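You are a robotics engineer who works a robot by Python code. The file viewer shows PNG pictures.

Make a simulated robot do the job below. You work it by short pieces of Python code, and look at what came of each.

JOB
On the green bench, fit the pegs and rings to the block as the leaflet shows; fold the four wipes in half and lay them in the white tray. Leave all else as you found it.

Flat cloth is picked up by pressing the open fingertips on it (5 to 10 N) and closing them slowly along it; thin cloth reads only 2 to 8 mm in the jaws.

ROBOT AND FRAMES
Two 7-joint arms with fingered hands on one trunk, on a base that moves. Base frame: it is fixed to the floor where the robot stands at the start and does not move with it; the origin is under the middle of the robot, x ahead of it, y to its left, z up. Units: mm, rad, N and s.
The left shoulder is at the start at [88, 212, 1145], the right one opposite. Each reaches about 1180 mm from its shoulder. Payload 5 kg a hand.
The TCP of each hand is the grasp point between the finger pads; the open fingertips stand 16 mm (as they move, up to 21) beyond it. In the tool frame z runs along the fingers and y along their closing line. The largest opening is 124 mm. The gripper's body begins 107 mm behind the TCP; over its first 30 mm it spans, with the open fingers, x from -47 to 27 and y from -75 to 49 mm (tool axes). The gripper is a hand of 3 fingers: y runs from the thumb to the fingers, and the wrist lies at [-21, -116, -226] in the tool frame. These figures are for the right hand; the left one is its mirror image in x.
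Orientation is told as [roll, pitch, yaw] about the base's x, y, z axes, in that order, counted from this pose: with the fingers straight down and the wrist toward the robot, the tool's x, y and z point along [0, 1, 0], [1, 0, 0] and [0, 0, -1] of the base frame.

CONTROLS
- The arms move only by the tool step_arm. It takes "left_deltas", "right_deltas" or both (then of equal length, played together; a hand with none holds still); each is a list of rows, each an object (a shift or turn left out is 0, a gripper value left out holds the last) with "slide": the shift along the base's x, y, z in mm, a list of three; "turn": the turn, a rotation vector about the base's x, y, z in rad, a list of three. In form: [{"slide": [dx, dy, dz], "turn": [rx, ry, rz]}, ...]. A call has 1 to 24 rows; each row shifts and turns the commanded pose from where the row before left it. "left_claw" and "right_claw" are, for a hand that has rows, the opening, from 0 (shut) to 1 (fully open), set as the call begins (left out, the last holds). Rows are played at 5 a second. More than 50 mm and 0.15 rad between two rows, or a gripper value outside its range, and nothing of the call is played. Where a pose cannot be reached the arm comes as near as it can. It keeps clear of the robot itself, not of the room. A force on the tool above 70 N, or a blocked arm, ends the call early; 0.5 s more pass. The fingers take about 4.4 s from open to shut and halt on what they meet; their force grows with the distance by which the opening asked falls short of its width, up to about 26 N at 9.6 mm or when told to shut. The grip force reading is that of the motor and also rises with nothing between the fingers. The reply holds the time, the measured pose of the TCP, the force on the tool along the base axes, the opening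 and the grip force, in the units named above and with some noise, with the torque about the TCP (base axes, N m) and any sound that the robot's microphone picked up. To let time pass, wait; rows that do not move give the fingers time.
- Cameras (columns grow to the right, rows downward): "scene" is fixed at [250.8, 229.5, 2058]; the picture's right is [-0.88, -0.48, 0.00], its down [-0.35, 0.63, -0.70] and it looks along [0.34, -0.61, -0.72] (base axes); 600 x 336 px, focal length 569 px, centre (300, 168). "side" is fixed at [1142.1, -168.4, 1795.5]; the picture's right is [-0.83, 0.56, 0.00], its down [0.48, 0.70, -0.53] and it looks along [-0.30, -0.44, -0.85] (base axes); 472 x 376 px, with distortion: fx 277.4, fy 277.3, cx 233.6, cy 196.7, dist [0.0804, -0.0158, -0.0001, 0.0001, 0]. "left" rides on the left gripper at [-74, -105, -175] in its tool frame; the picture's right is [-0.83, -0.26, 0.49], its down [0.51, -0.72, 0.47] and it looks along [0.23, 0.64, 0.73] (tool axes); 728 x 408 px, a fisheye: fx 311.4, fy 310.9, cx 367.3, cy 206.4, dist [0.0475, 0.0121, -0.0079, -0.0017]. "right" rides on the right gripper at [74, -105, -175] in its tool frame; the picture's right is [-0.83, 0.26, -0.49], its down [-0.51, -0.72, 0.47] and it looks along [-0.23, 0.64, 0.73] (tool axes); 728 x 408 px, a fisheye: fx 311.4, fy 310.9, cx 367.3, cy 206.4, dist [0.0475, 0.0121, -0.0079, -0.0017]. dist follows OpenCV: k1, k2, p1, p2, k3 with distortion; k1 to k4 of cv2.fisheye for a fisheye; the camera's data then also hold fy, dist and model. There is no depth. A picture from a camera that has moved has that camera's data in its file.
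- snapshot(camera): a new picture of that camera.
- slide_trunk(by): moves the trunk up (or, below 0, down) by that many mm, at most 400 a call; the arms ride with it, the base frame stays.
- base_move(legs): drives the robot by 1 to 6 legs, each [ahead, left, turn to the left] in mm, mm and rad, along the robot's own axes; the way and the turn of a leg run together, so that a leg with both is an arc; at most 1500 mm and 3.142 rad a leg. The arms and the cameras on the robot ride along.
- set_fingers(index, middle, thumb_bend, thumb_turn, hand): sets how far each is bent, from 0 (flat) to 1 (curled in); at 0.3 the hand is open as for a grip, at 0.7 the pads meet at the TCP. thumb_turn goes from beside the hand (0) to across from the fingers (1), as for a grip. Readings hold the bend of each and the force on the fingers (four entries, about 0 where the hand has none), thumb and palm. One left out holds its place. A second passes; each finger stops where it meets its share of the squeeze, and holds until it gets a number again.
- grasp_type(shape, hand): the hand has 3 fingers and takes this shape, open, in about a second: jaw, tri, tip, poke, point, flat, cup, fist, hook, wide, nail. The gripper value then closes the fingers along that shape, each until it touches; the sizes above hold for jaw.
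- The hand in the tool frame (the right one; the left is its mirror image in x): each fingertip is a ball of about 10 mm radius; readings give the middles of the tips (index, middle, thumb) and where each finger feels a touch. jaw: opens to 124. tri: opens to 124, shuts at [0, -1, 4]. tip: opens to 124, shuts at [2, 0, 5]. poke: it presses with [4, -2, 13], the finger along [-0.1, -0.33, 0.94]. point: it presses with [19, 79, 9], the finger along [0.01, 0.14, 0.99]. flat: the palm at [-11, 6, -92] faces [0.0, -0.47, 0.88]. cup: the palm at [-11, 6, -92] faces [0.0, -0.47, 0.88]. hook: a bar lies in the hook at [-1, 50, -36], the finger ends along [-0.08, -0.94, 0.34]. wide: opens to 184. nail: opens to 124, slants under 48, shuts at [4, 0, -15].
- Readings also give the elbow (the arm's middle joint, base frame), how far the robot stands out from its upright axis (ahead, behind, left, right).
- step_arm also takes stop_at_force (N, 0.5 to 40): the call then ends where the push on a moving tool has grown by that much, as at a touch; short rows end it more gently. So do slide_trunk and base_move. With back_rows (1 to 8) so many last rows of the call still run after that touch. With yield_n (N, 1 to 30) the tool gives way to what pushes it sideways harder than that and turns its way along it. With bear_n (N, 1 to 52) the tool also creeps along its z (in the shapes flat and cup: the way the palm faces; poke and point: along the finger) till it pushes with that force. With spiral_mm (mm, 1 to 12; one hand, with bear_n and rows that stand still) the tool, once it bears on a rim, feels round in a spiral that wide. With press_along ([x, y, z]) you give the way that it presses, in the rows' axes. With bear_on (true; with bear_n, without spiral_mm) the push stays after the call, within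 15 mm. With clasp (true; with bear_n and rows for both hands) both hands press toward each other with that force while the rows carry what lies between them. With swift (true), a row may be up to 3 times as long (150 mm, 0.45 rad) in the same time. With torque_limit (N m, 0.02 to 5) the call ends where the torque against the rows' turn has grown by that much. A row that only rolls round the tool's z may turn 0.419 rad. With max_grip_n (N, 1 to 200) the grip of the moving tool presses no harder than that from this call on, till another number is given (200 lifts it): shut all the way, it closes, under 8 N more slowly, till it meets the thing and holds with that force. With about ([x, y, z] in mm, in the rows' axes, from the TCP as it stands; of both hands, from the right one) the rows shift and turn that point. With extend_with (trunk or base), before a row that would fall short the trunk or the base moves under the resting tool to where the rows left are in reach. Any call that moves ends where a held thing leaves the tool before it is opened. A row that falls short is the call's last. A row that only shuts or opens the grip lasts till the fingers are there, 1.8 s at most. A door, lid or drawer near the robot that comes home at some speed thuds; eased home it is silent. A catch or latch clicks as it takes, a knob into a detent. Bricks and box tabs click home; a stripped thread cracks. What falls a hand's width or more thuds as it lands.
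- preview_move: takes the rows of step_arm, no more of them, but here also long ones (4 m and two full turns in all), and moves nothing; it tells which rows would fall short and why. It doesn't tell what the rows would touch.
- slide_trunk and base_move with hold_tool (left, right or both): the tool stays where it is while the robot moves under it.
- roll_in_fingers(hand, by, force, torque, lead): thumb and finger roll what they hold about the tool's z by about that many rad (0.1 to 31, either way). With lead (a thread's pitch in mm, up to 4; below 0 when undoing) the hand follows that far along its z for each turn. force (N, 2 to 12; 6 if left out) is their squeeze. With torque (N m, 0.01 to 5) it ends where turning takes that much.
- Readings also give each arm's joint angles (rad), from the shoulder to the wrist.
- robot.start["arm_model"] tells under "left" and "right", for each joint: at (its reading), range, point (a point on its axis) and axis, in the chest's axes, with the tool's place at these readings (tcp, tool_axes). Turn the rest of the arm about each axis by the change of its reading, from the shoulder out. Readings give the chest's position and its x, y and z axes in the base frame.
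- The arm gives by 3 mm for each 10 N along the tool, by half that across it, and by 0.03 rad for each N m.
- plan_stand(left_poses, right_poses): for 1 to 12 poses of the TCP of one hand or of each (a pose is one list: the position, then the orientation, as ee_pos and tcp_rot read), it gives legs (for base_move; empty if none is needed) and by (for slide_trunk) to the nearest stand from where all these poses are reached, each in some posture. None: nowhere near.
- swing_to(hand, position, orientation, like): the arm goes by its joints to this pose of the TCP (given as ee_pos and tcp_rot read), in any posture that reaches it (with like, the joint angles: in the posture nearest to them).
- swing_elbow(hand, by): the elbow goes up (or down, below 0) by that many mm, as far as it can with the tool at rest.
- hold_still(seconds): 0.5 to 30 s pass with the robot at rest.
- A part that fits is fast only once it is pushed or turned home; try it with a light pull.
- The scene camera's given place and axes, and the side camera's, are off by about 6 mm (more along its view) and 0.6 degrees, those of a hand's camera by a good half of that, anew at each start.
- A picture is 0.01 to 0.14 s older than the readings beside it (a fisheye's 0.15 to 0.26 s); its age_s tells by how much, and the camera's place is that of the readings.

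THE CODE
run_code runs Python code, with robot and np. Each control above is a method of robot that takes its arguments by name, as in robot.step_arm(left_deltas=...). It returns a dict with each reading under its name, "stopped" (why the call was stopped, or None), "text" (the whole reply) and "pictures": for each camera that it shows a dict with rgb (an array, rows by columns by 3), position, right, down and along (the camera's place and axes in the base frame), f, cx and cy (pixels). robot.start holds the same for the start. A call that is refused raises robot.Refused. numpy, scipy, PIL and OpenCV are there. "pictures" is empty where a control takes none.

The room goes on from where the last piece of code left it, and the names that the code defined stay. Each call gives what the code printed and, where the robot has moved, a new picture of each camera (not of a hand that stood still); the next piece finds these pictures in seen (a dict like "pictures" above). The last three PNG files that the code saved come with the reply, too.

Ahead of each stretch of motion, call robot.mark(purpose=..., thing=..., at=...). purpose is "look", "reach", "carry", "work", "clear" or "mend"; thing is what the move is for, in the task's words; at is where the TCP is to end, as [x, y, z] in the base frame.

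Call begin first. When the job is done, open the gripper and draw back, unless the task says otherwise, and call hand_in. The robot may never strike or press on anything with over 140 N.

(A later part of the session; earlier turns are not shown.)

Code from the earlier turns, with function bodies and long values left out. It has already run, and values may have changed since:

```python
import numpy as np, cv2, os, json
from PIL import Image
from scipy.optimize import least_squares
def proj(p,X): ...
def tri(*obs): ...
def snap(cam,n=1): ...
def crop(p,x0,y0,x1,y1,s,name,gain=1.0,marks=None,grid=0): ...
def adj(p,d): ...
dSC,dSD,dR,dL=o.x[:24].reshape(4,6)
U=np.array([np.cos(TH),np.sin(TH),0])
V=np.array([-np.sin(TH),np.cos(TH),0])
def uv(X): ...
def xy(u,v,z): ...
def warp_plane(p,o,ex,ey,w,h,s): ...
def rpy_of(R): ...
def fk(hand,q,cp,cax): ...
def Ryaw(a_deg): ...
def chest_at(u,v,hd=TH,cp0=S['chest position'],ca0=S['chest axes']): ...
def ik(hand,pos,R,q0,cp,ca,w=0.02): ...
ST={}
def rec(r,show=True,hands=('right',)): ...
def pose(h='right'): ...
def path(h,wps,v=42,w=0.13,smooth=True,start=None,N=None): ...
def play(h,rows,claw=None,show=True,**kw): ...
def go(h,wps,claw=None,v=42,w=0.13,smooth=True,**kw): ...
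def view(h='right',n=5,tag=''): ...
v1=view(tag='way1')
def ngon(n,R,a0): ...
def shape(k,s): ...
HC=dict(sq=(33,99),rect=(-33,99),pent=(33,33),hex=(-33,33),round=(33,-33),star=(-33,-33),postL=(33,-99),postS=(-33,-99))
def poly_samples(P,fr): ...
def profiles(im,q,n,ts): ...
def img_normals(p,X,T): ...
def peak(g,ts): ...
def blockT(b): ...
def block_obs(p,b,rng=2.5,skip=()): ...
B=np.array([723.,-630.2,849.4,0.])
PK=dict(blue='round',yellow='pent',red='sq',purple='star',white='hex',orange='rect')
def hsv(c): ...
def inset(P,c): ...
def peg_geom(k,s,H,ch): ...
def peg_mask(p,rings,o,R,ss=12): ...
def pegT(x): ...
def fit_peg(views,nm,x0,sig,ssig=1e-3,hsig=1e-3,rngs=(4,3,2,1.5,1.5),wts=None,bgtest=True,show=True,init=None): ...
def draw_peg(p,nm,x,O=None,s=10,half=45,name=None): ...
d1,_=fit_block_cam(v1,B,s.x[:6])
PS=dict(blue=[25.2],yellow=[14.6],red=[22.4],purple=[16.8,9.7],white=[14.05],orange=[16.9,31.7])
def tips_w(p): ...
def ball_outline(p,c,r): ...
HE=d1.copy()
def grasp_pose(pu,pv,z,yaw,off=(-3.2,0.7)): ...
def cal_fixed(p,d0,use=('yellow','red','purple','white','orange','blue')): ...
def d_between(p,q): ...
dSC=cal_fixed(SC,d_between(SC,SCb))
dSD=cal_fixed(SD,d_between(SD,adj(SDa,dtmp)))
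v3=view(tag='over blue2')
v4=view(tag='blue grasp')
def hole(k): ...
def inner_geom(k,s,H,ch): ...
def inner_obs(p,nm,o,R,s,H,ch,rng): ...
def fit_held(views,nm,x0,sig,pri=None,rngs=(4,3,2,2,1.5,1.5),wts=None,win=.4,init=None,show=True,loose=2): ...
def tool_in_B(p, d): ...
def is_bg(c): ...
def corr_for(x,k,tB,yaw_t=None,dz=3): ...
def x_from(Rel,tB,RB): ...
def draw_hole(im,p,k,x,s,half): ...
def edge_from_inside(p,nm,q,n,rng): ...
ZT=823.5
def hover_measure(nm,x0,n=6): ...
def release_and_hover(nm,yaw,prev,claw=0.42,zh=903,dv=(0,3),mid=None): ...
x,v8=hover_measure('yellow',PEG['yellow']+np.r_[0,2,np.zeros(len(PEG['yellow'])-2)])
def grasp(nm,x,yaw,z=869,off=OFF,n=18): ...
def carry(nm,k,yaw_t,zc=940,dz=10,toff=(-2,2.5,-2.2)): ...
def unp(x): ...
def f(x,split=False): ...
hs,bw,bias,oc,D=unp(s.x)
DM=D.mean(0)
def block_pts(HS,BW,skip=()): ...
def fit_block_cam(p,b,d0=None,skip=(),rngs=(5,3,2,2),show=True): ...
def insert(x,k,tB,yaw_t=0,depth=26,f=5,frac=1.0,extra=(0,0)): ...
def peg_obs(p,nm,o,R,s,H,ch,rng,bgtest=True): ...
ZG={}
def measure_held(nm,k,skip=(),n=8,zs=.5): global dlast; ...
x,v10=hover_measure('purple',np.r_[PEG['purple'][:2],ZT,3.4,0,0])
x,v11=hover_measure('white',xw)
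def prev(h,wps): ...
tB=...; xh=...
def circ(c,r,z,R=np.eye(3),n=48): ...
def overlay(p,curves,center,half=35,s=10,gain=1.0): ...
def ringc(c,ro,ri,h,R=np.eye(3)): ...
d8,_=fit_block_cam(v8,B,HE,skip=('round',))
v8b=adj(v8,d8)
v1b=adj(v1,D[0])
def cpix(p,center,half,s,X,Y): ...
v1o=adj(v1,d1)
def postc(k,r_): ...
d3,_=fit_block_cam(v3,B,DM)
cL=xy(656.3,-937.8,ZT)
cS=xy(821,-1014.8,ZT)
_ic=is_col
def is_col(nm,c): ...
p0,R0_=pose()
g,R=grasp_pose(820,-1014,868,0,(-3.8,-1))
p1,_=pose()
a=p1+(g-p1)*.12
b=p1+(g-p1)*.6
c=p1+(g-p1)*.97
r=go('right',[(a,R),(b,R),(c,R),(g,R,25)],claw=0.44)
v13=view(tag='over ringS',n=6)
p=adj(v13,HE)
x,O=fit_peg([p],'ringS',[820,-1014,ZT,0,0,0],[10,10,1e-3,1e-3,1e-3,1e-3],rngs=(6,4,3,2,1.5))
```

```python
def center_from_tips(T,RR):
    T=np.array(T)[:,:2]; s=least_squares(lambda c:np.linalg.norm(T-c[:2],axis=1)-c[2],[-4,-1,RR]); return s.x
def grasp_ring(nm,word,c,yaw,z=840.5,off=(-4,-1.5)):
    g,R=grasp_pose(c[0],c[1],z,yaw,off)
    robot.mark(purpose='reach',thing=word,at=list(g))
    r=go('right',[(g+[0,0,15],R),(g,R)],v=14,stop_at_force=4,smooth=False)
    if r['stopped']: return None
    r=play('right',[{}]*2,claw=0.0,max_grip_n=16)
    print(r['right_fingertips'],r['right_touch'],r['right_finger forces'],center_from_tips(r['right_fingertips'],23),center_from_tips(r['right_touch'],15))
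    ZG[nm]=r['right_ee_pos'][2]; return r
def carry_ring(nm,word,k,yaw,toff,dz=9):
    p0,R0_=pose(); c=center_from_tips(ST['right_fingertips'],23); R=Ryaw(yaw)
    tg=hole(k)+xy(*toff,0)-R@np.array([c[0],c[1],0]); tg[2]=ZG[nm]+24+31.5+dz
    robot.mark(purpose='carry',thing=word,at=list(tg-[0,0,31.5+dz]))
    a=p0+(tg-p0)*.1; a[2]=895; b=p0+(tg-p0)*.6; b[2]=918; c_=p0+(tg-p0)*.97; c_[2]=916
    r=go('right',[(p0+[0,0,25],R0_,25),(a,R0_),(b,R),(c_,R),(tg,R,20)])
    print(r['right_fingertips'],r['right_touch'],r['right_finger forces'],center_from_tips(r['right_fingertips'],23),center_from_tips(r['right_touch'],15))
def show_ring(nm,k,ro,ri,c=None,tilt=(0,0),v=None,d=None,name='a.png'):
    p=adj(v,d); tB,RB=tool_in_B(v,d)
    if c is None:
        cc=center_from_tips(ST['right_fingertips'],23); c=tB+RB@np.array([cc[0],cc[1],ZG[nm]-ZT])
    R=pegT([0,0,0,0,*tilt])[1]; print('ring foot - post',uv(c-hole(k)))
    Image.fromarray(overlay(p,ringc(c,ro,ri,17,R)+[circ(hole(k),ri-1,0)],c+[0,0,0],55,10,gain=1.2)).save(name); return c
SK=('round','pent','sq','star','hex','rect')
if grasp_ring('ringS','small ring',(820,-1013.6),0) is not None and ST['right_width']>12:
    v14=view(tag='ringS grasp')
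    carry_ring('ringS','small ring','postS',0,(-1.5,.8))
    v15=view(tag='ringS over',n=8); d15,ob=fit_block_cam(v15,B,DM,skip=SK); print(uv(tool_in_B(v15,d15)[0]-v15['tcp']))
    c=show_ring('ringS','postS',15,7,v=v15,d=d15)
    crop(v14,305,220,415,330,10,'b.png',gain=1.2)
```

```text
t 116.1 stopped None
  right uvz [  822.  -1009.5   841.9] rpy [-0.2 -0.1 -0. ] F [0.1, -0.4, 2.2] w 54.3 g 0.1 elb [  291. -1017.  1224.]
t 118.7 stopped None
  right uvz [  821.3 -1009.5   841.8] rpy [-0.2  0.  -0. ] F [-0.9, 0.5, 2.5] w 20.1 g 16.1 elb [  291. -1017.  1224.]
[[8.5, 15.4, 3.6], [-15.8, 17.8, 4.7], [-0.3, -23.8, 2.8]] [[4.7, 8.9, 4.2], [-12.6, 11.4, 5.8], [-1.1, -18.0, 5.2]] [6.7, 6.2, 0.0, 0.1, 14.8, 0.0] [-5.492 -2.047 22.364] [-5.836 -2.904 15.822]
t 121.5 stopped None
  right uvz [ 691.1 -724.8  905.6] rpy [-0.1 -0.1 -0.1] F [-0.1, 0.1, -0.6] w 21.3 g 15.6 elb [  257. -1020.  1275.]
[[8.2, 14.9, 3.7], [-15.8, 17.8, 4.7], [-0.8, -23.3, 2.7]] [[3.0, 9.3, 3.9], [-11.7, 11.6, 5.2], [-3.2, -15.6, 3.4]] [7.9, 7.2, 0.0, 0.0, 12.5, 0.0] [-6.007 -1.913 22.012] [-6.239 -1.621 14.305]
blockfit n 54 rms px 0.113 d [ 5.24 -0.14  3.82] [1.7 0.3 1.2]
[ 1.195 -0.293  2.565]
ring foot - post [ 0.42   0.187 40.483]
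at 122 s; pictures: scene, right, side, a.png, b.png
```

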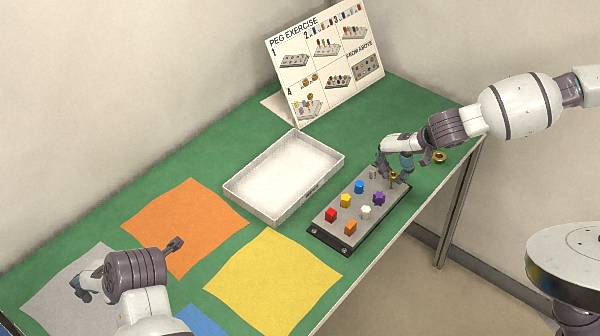

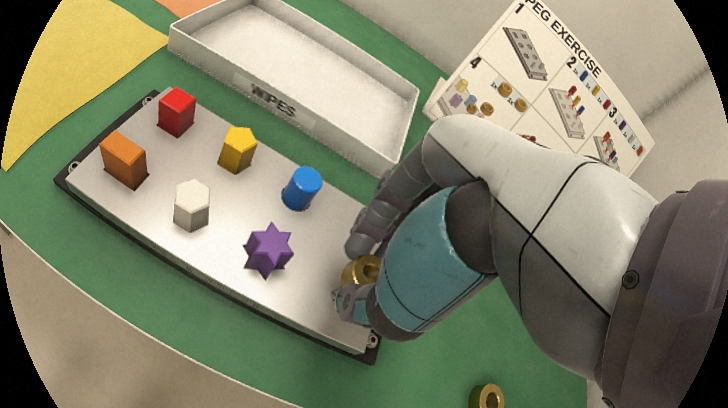

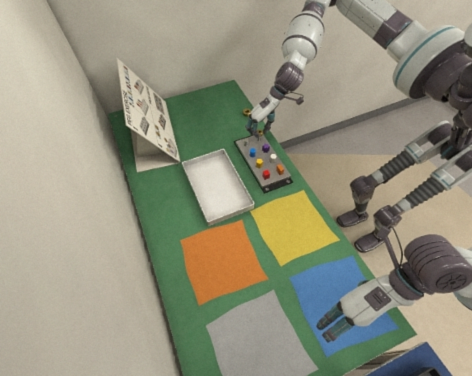

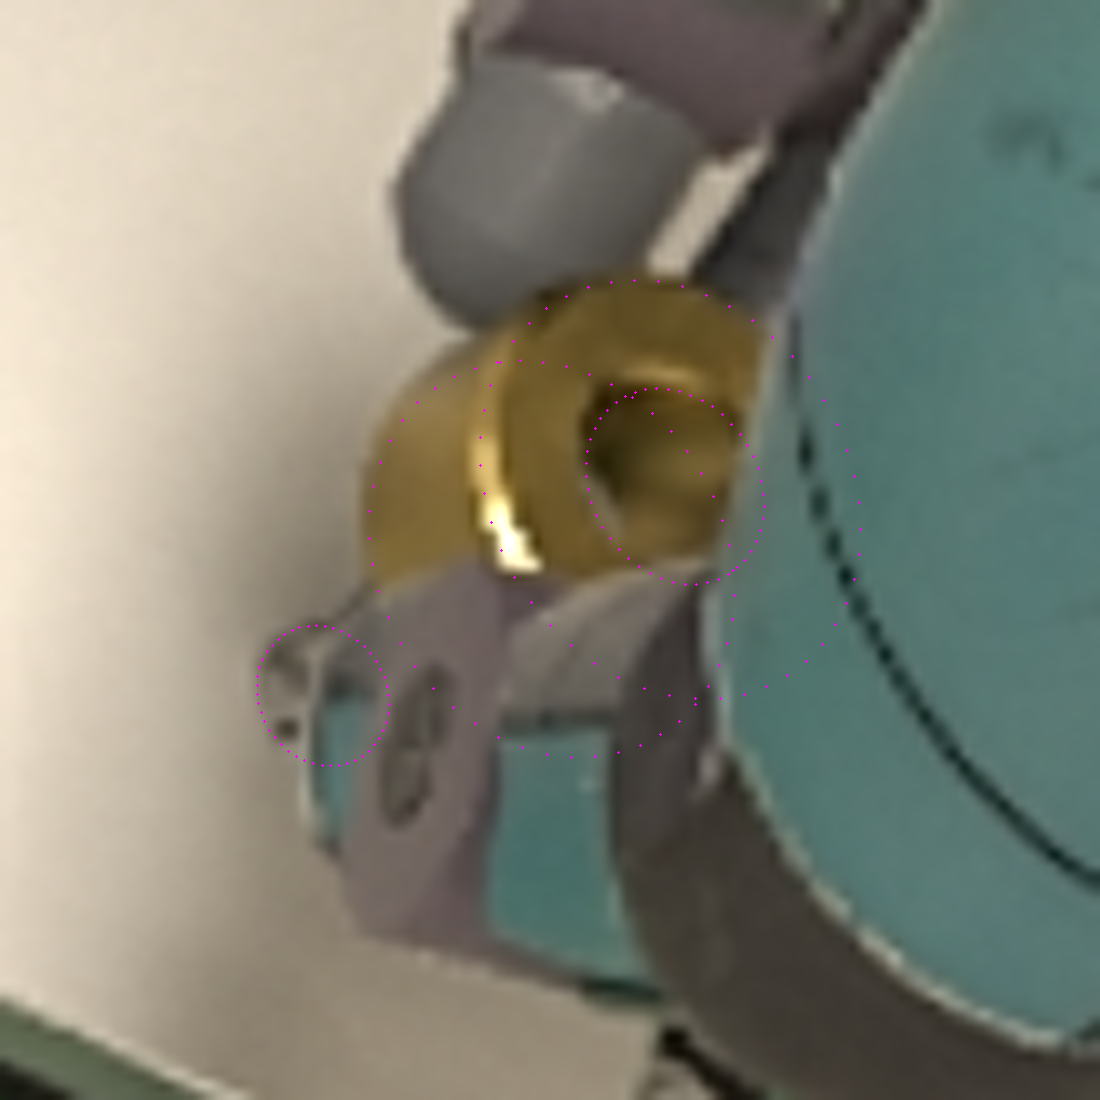

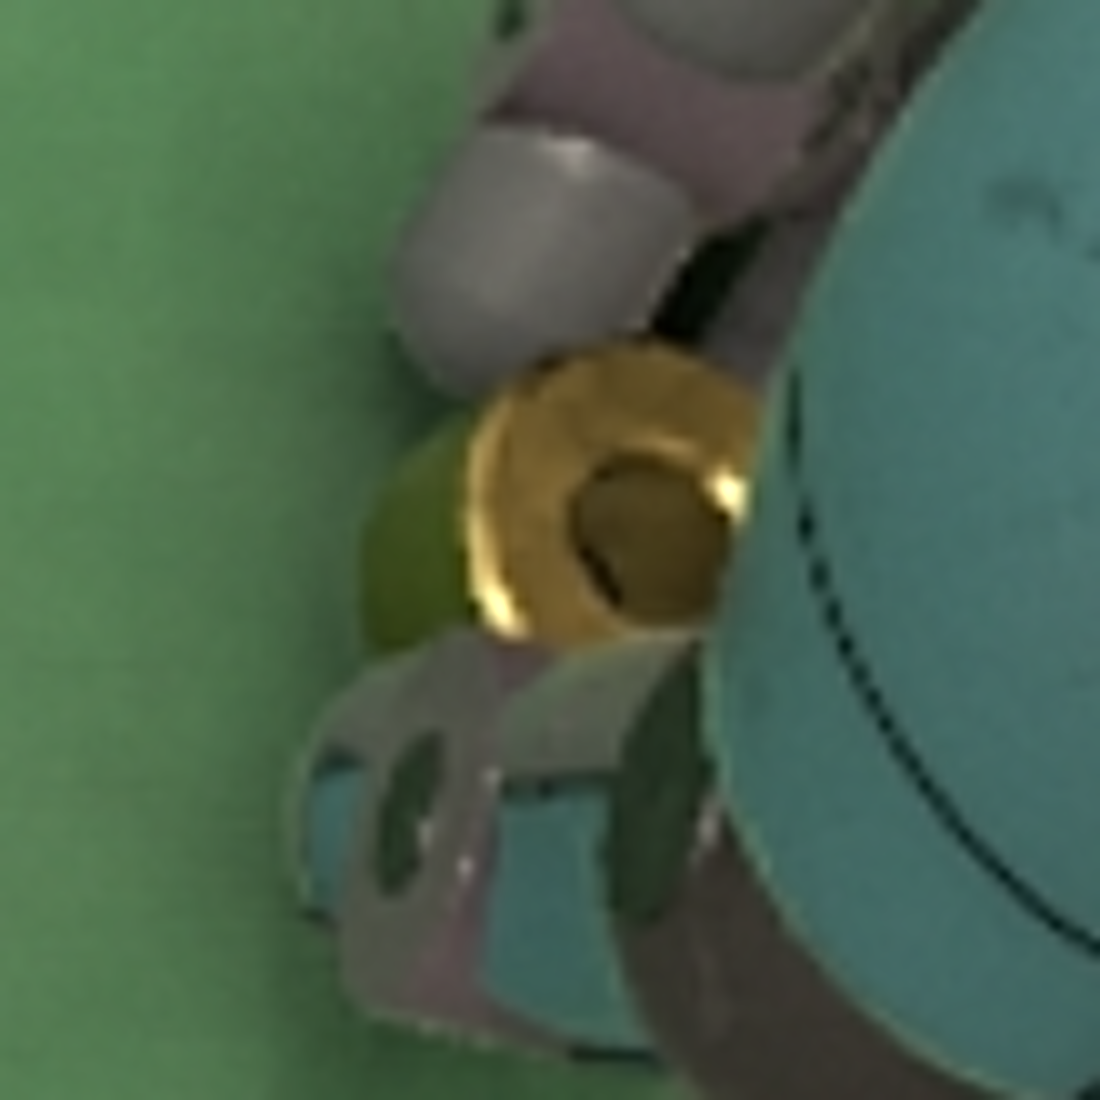

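```python
robot.mark(purpose='work',thing='small ring',at=list(pose()[0]-[0,0,40]))
r=play('right',[dict(slide=list(xy(-.6,-.8,-4)))]+[dict(slide=[0,0,-4.5])]*9,stop_at_force=5)
print('above pick height',ST['right_ee_pos'][2]-ZG['ringS'],r['right_ft_torque'],r['right_fingertips'])
```

```text
t 124.2 stopped stopped in row 10 (right hand): the force on the tool changed by as much as was asked; the commanded pose now lies on the row's line, as far along as the tool got
  right uvz [ 691.2 -726.5  866.5] rpy [-0.1 -0.1 -0.1] F [0.3, -0.2, 0.4] w 20.1 g 16.5 elb [  269. -1018.  1264.]
STOPPED stopped in row 10 (right hand): the force on the tool changed by as much as was asked; the commanded pose now lies on the row's line, as far along as the tool got
above pick height 24.700000000000045 [-0.03, -0.01, 0.0] [[9.3, 15.5, 3.5], [-15.3, 18.5, 4.3], [-1.3, -23.0, 2.6]]
at 124 s; pictures: scene, right, side
```

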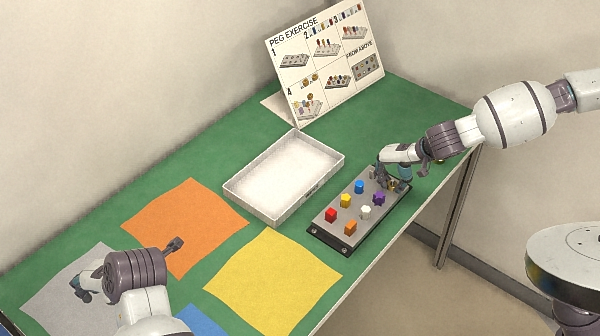

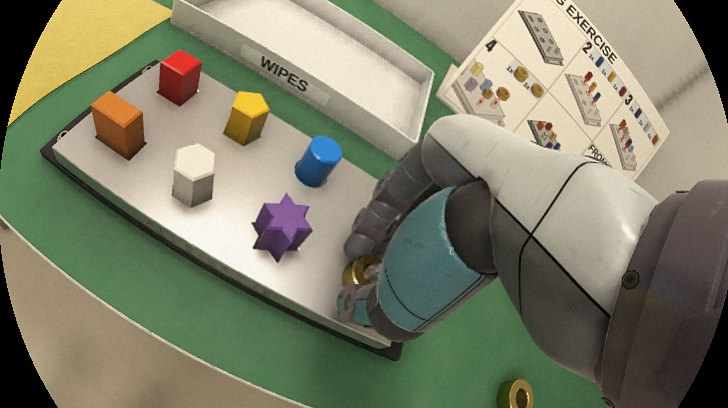

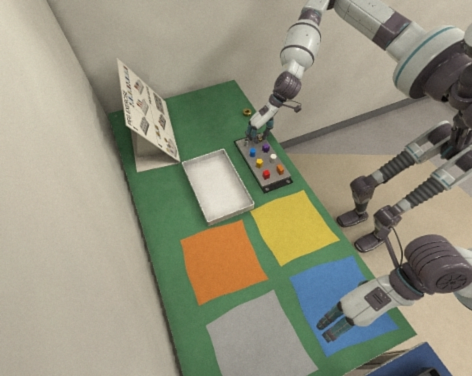

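```python
p0,R0_=pose()
robot.mark(purpose='clear',thing='small ring',at=list(p0+[0,0,42]))
r=play('right',[{}]*2+path('right',[(p0+[0,0,42],R0_)],v=17,smooth=False),claw=0.31,show=False)
g,R=grasp_pose(654,-937,868,30,(-4.5,-1.5))
robot.mark(purpose='reach',thing='large ring',at=list(g-[0,0,26]))
p1,_=pose(); a=p1+(g-p1)*.35; a[2]=912; c=p1+(g-p1)*.95; c[2]=890
r=go('right',[(a,Ryaw(10)),(c,R),(g,R,25)],claw=0.54)
print(r['right_fingertips'])
v16=view(tag='over ringL',n=6); p=adj(v16,HE); PH=17.
x,O=fit_peg([p],'ringL',[654,-937,ZT,0,0,0],[10,10,1e-3,1e-3,1e-3,1e-3],rngs=(6,4,3,2,1.5))
x_,_=fit_peg([p],'ringL',x[:6],[10,10,1e-3,1e-3,1e-3,1e-3],ssig=1,hsig=1,rngs=(2,1.5))
Image.fromarray(overlay(p,ringc(xy(*x[:3]),21.5,11.2,17),xy(*x[:3])+[0,0,8],45,10)).save('a.png')
```

```text
t 128.8 stopped None
  right uvz [ 652.7 -932.6  868.7] rpy [ 0.3 -0.2 30. ] F [0.2, 0.0, -0.1] w 65.4 g 0.1 elb [  127. -1068.  1148.]
[[8.4, 43.3, 4.8], [-15.9, 43.7, 5.2], [0.3, -44.3, 2.7]]
ringL [ 653.29 -940.78  823.5     0.     -0.      0.     43.     17.  ] sd [0.07 0.04 0.   0.   0.   0.   0.   0.  ] n [47] rms 0.39
ringL [ 653.21 -940.65  823.5     0.     -0.      0.     42.71   17.25] sd [0.2  0.19 0.   0.   0.   0.   0.43 0.53] n [45] rms 0.38
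at 129 s; pictures: scene, right, side, a.png
```

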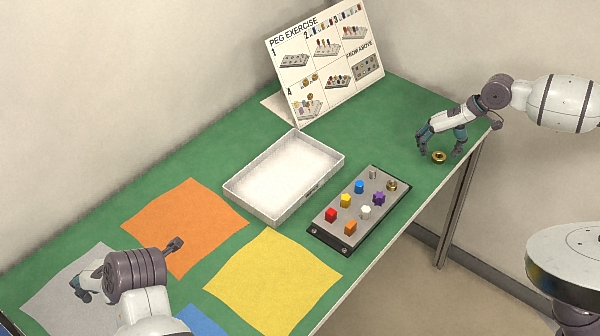

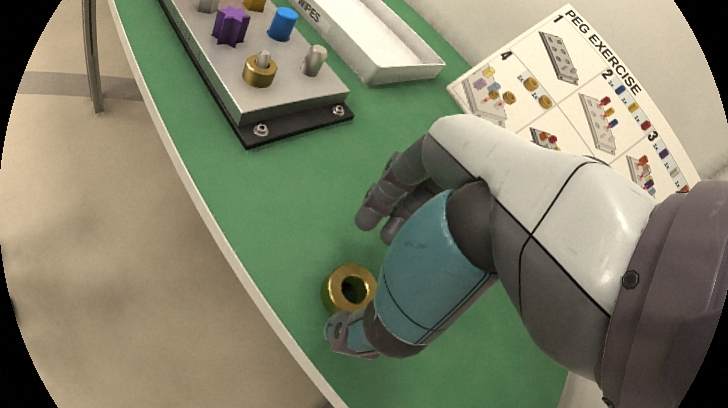

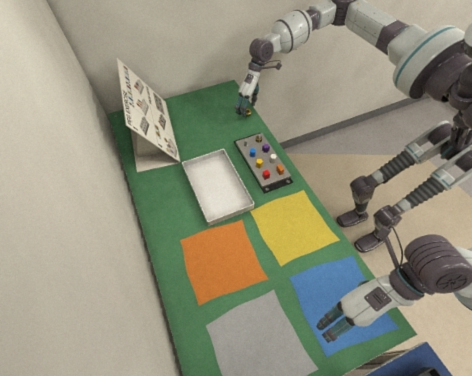

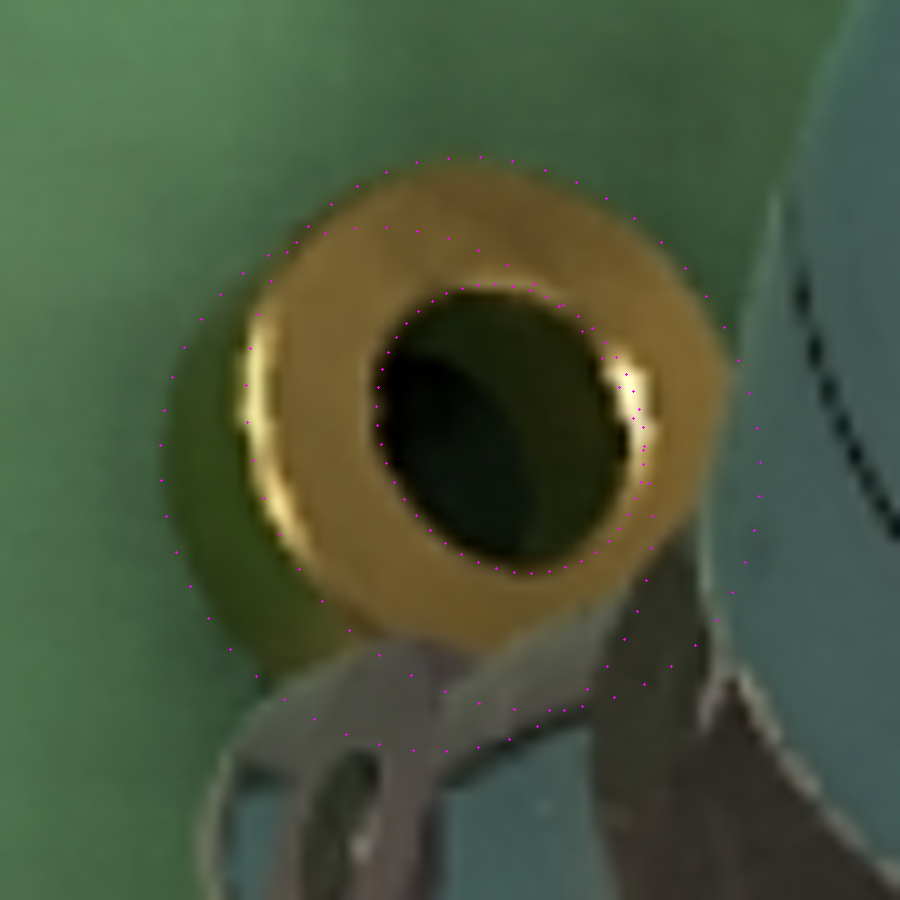

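```python
if grasp_ring('ringL','large ring',(653.2,-940.7),30,z=842.5,off=(-5,-2)) is not None and ST['right_width']>20:
    carry_ring('ringL','large ring','postL',30,(-1.5,0))
    v17=view(tag='ringL over',n=8); d17,ob=fit_block_cam(v17,B,DM,skip=SK); print(uv(tool_in_B(v17,d17)[0]-v17['tcp']))
    c=show_ring('ringL','postL',21.4,11,v=v17,d=d17)
    crop(v17,0,0,460,408,3,'b.png',marks=ob[1][ob[0]])
```

```text
t 130.3 stopped None
  right uvz [ 653.3 -935.4  842.8] rpy [-0.3  0.2 30. ] F [-0.1, 0.0, 0.4] w 65.4 g 0.0 elb [  133. -1067.  1154.]
t 132.8 stopped None
  right uvz [ 653.3 -935.3  842.9] rpy [-0.3  0.2 30. ] F [0.0, 0.2, 0.0] w 31.8 g 13.4 elb [  133. -1067.  1154.]
[[9.2, 20.2, 5.0], [-16.1, 21.5, 4.1], [-0.3, -31.8, 3.2]] [[6.1, 14.6, 5.4], [-12.4, 16.1, 4.2], [-0.6, -24.1, 3.0]] [6.6, 4.0, 0.0, 0.0, 11.7, 0.0] [-4.733 -4.122 28.03 ] [-4.675 -3.464 21.034]
t 135.2 stopped None
  right uvz [ 755.3 -724.8  906.8] rpy [ 0.2  0.3 29.9] F [0.2, -0.2, -1.5] w 29.4 g 15.7 elb [ 303. -989. 1303.]
[[9.2, 20.2, 5.0], [-15.5, 22.1, 5.4], [-0.3, -31.8, 3.2]] [[4.5, 14.3, 4.4], [-12.0, 17.1, 4.9], [0.5, -24.0, 4.9]] [8.9, 5.4, 0.1, 0.1, 14.5, 0.1] [-5.089 -4.057 28.153] [-7.068 -3.851 21.524]
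blockfit n 57 rms px 0.177 d [6.07 2.44 3.25] [ 2.1 -6.6  0.3]
[ 1.231 -3.189  2.812]
ring foot - post [-0.298 -2.975 40.83 ]
at 135 s; pictures: scene, right, side, a.png, b.png
```

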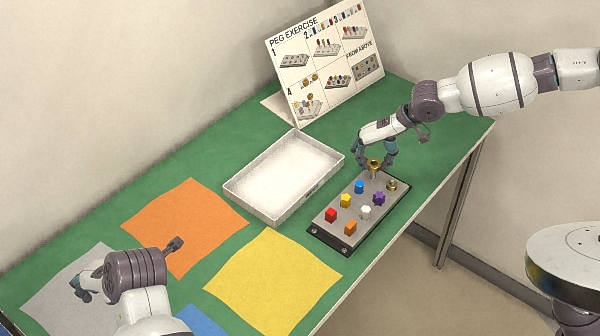

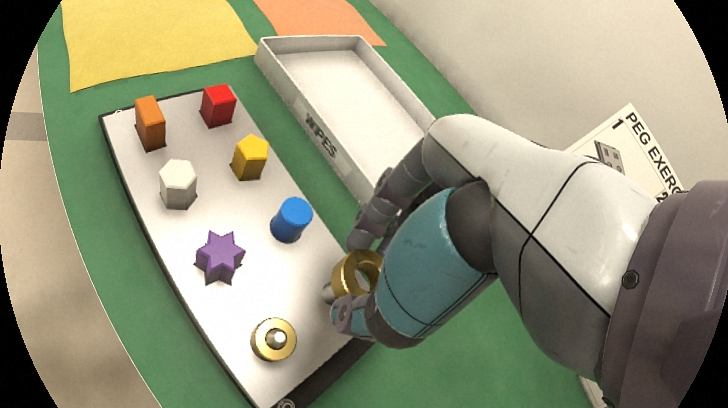

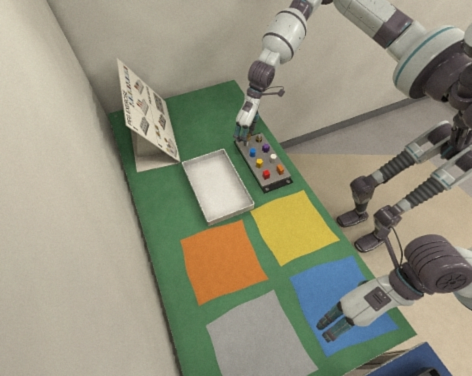

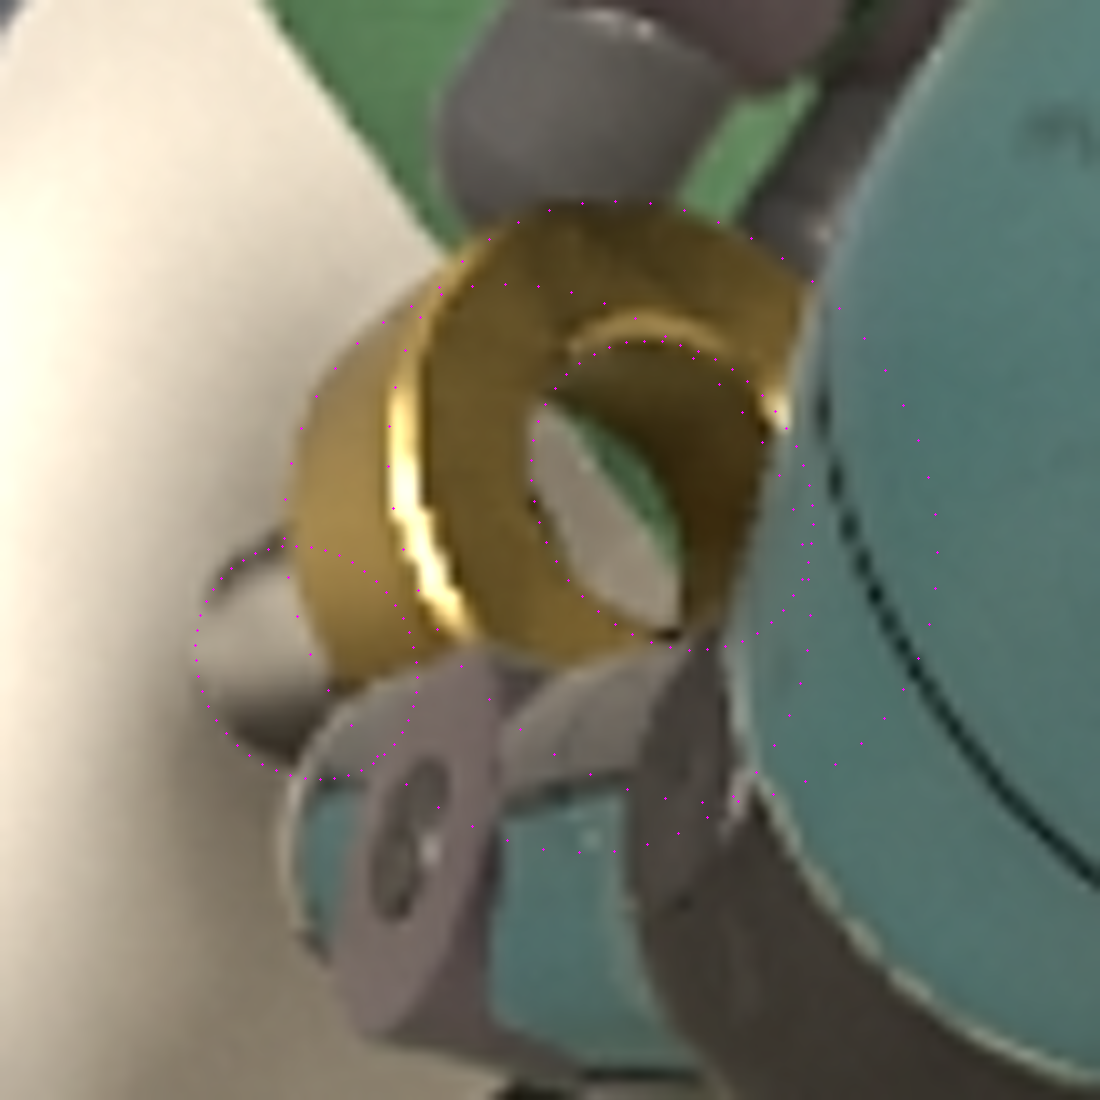

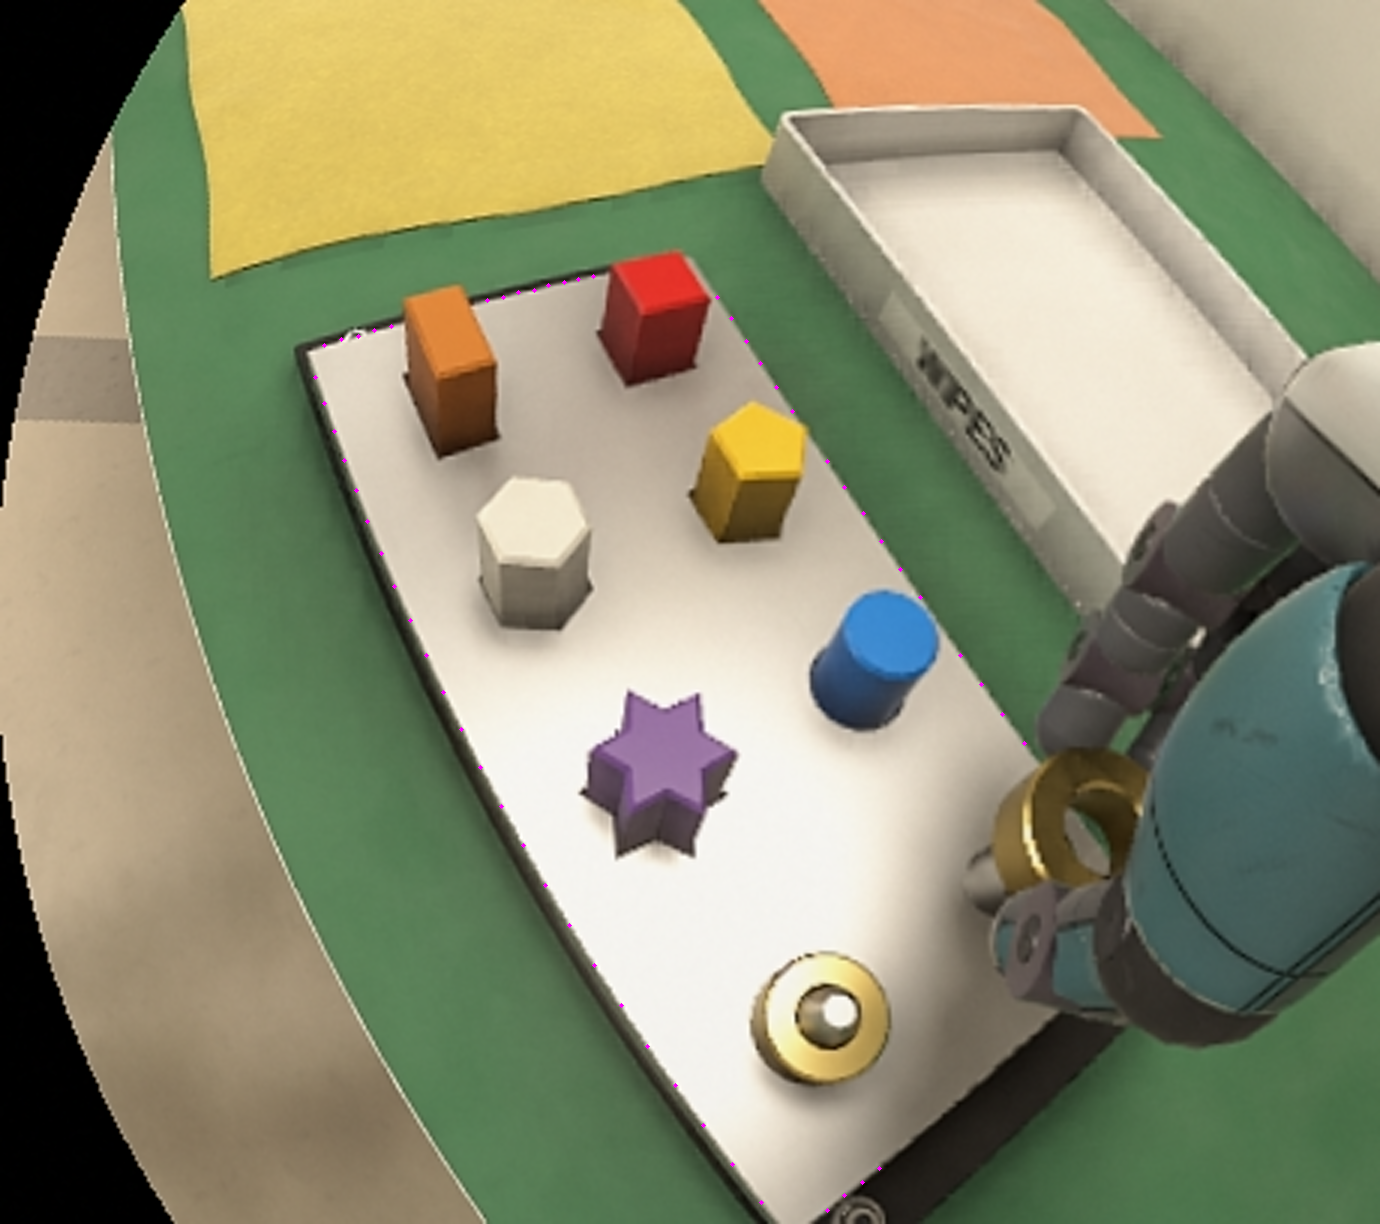

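```python
robot.mark(purpose='work',thing='large ring',at=list(pose()[0]-[0,0,41]))
r=play('right',[dict(slide=list(xy(.3,3.0,-3)))]+[dict(slide=[0,0,-4.7])]*9,stop_at_force=5)
print('above pick height',ST['right_ee_pos'][2]-ZG['ringL'],r['right_ft_torque'],r['right_fingertips'])
```

```text
t 137.9 stopped stopped in row 10 (right hand): the force on the tool changed by as much as was asked; the commanded pose now lies on the row's line, as far along as the tool got
  right uvz [ 755.9 -722.7  867.6] rpy [ 0.2  0.1 29.9] F [0.3, -2.1, -1.2] w 29.4 g 16.0 elb [ 318. -984. 1294.]
STOPPED stopped in row 10 (right hand): the force on the tool changed by as much as was asked; the commanded pose now lies on the row's line, as far along as the tool got
above pick height 24.700000000000045 [-0.02, 0.01, 0.0] [[8.6, 18.9, 4.9], [-15.5, 22.1, 5.4], [-0.9, -31.7, 3.8]]
at 138 s; pictures: scene, right, side
```

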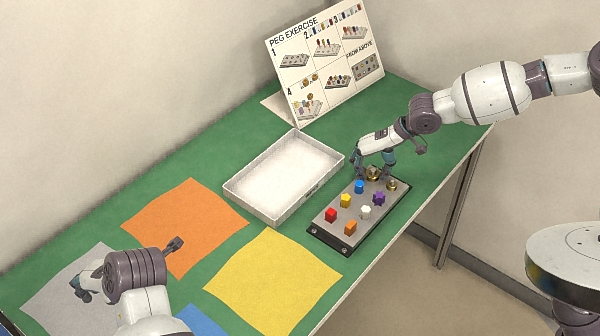

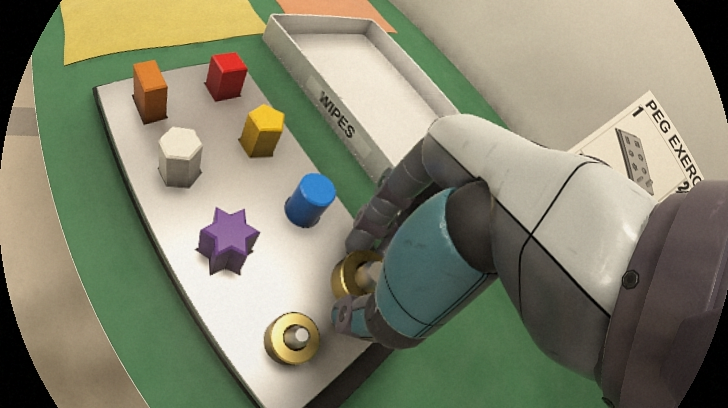

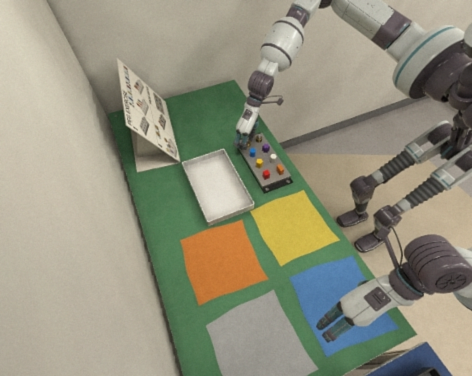

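```python
p0,R0_=pose()
robot.mark(purpose='clear',thing='large ring',at=list(p0+[0,0,70]))
r=play('right',[{}]*2+path('right',[(p0+[0,0,30],R0_,15),(p0+[0,0,70],R0_,25)],smooth=False),claw=0.42)
print(r['right_joint angles'],r['left_joint angles'])
SC4=snap('scene',8); SD4=snap('side',8); L1=view('left',6); v18=view(tag='block done')
SCc=adj(SC4,dSC); SDc=adj(SD4,dSD)
def topview(p,z=827,s=1.5,u1=1300,v1=230,w=1050,h=720):
    im=np.ascontiguousarray(warp_plane(p,xy(u1,v1,z),-V,-U,w,h,s))
    for u in range(u1//100*100,u1-h,-100): y=int((u1-u)*s); cv2.line(im,(0,y),(12,y),(255,0,255),1); cv2.putText(im,str(u),(14,y+4),0,.45,(255,0,255),1)
    for v in range(v1//100*100,v1-w,-100): x=int((v1-v)*s); cv2.line(im,(x,0),(x,12),(255,0,255),1); cv2.putText(im,str(v),(x-16,26),0,.45,(255,0,255),1)
    return im
Image.fromarray(topview(SDc)).save('a.png'); Image.fromarray(topview(adj(L1,dL))).save('b.png')
crop(L1,90,120,420,408,4,'c.png',gain=1.5,grid=20)
```

```text
t 140.7 stopped None
  right uvz [ 755.  -721.8  937.6] rpy [ 0.2  0.1 29.9] F [0.2, -0.2, -0.4] w 53.4 g 0.0 elb [ 295. -991. 1310.]
[-0.209, 2.11, 0.572, 1.84, 1.838, -0.565, 0.061] [1.977, 1.03, -1.063, 1.621, 1.073, -1.44, 0.693]
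at 141 s; pictures: scene, right, side, a.png, b.png, c.png
```

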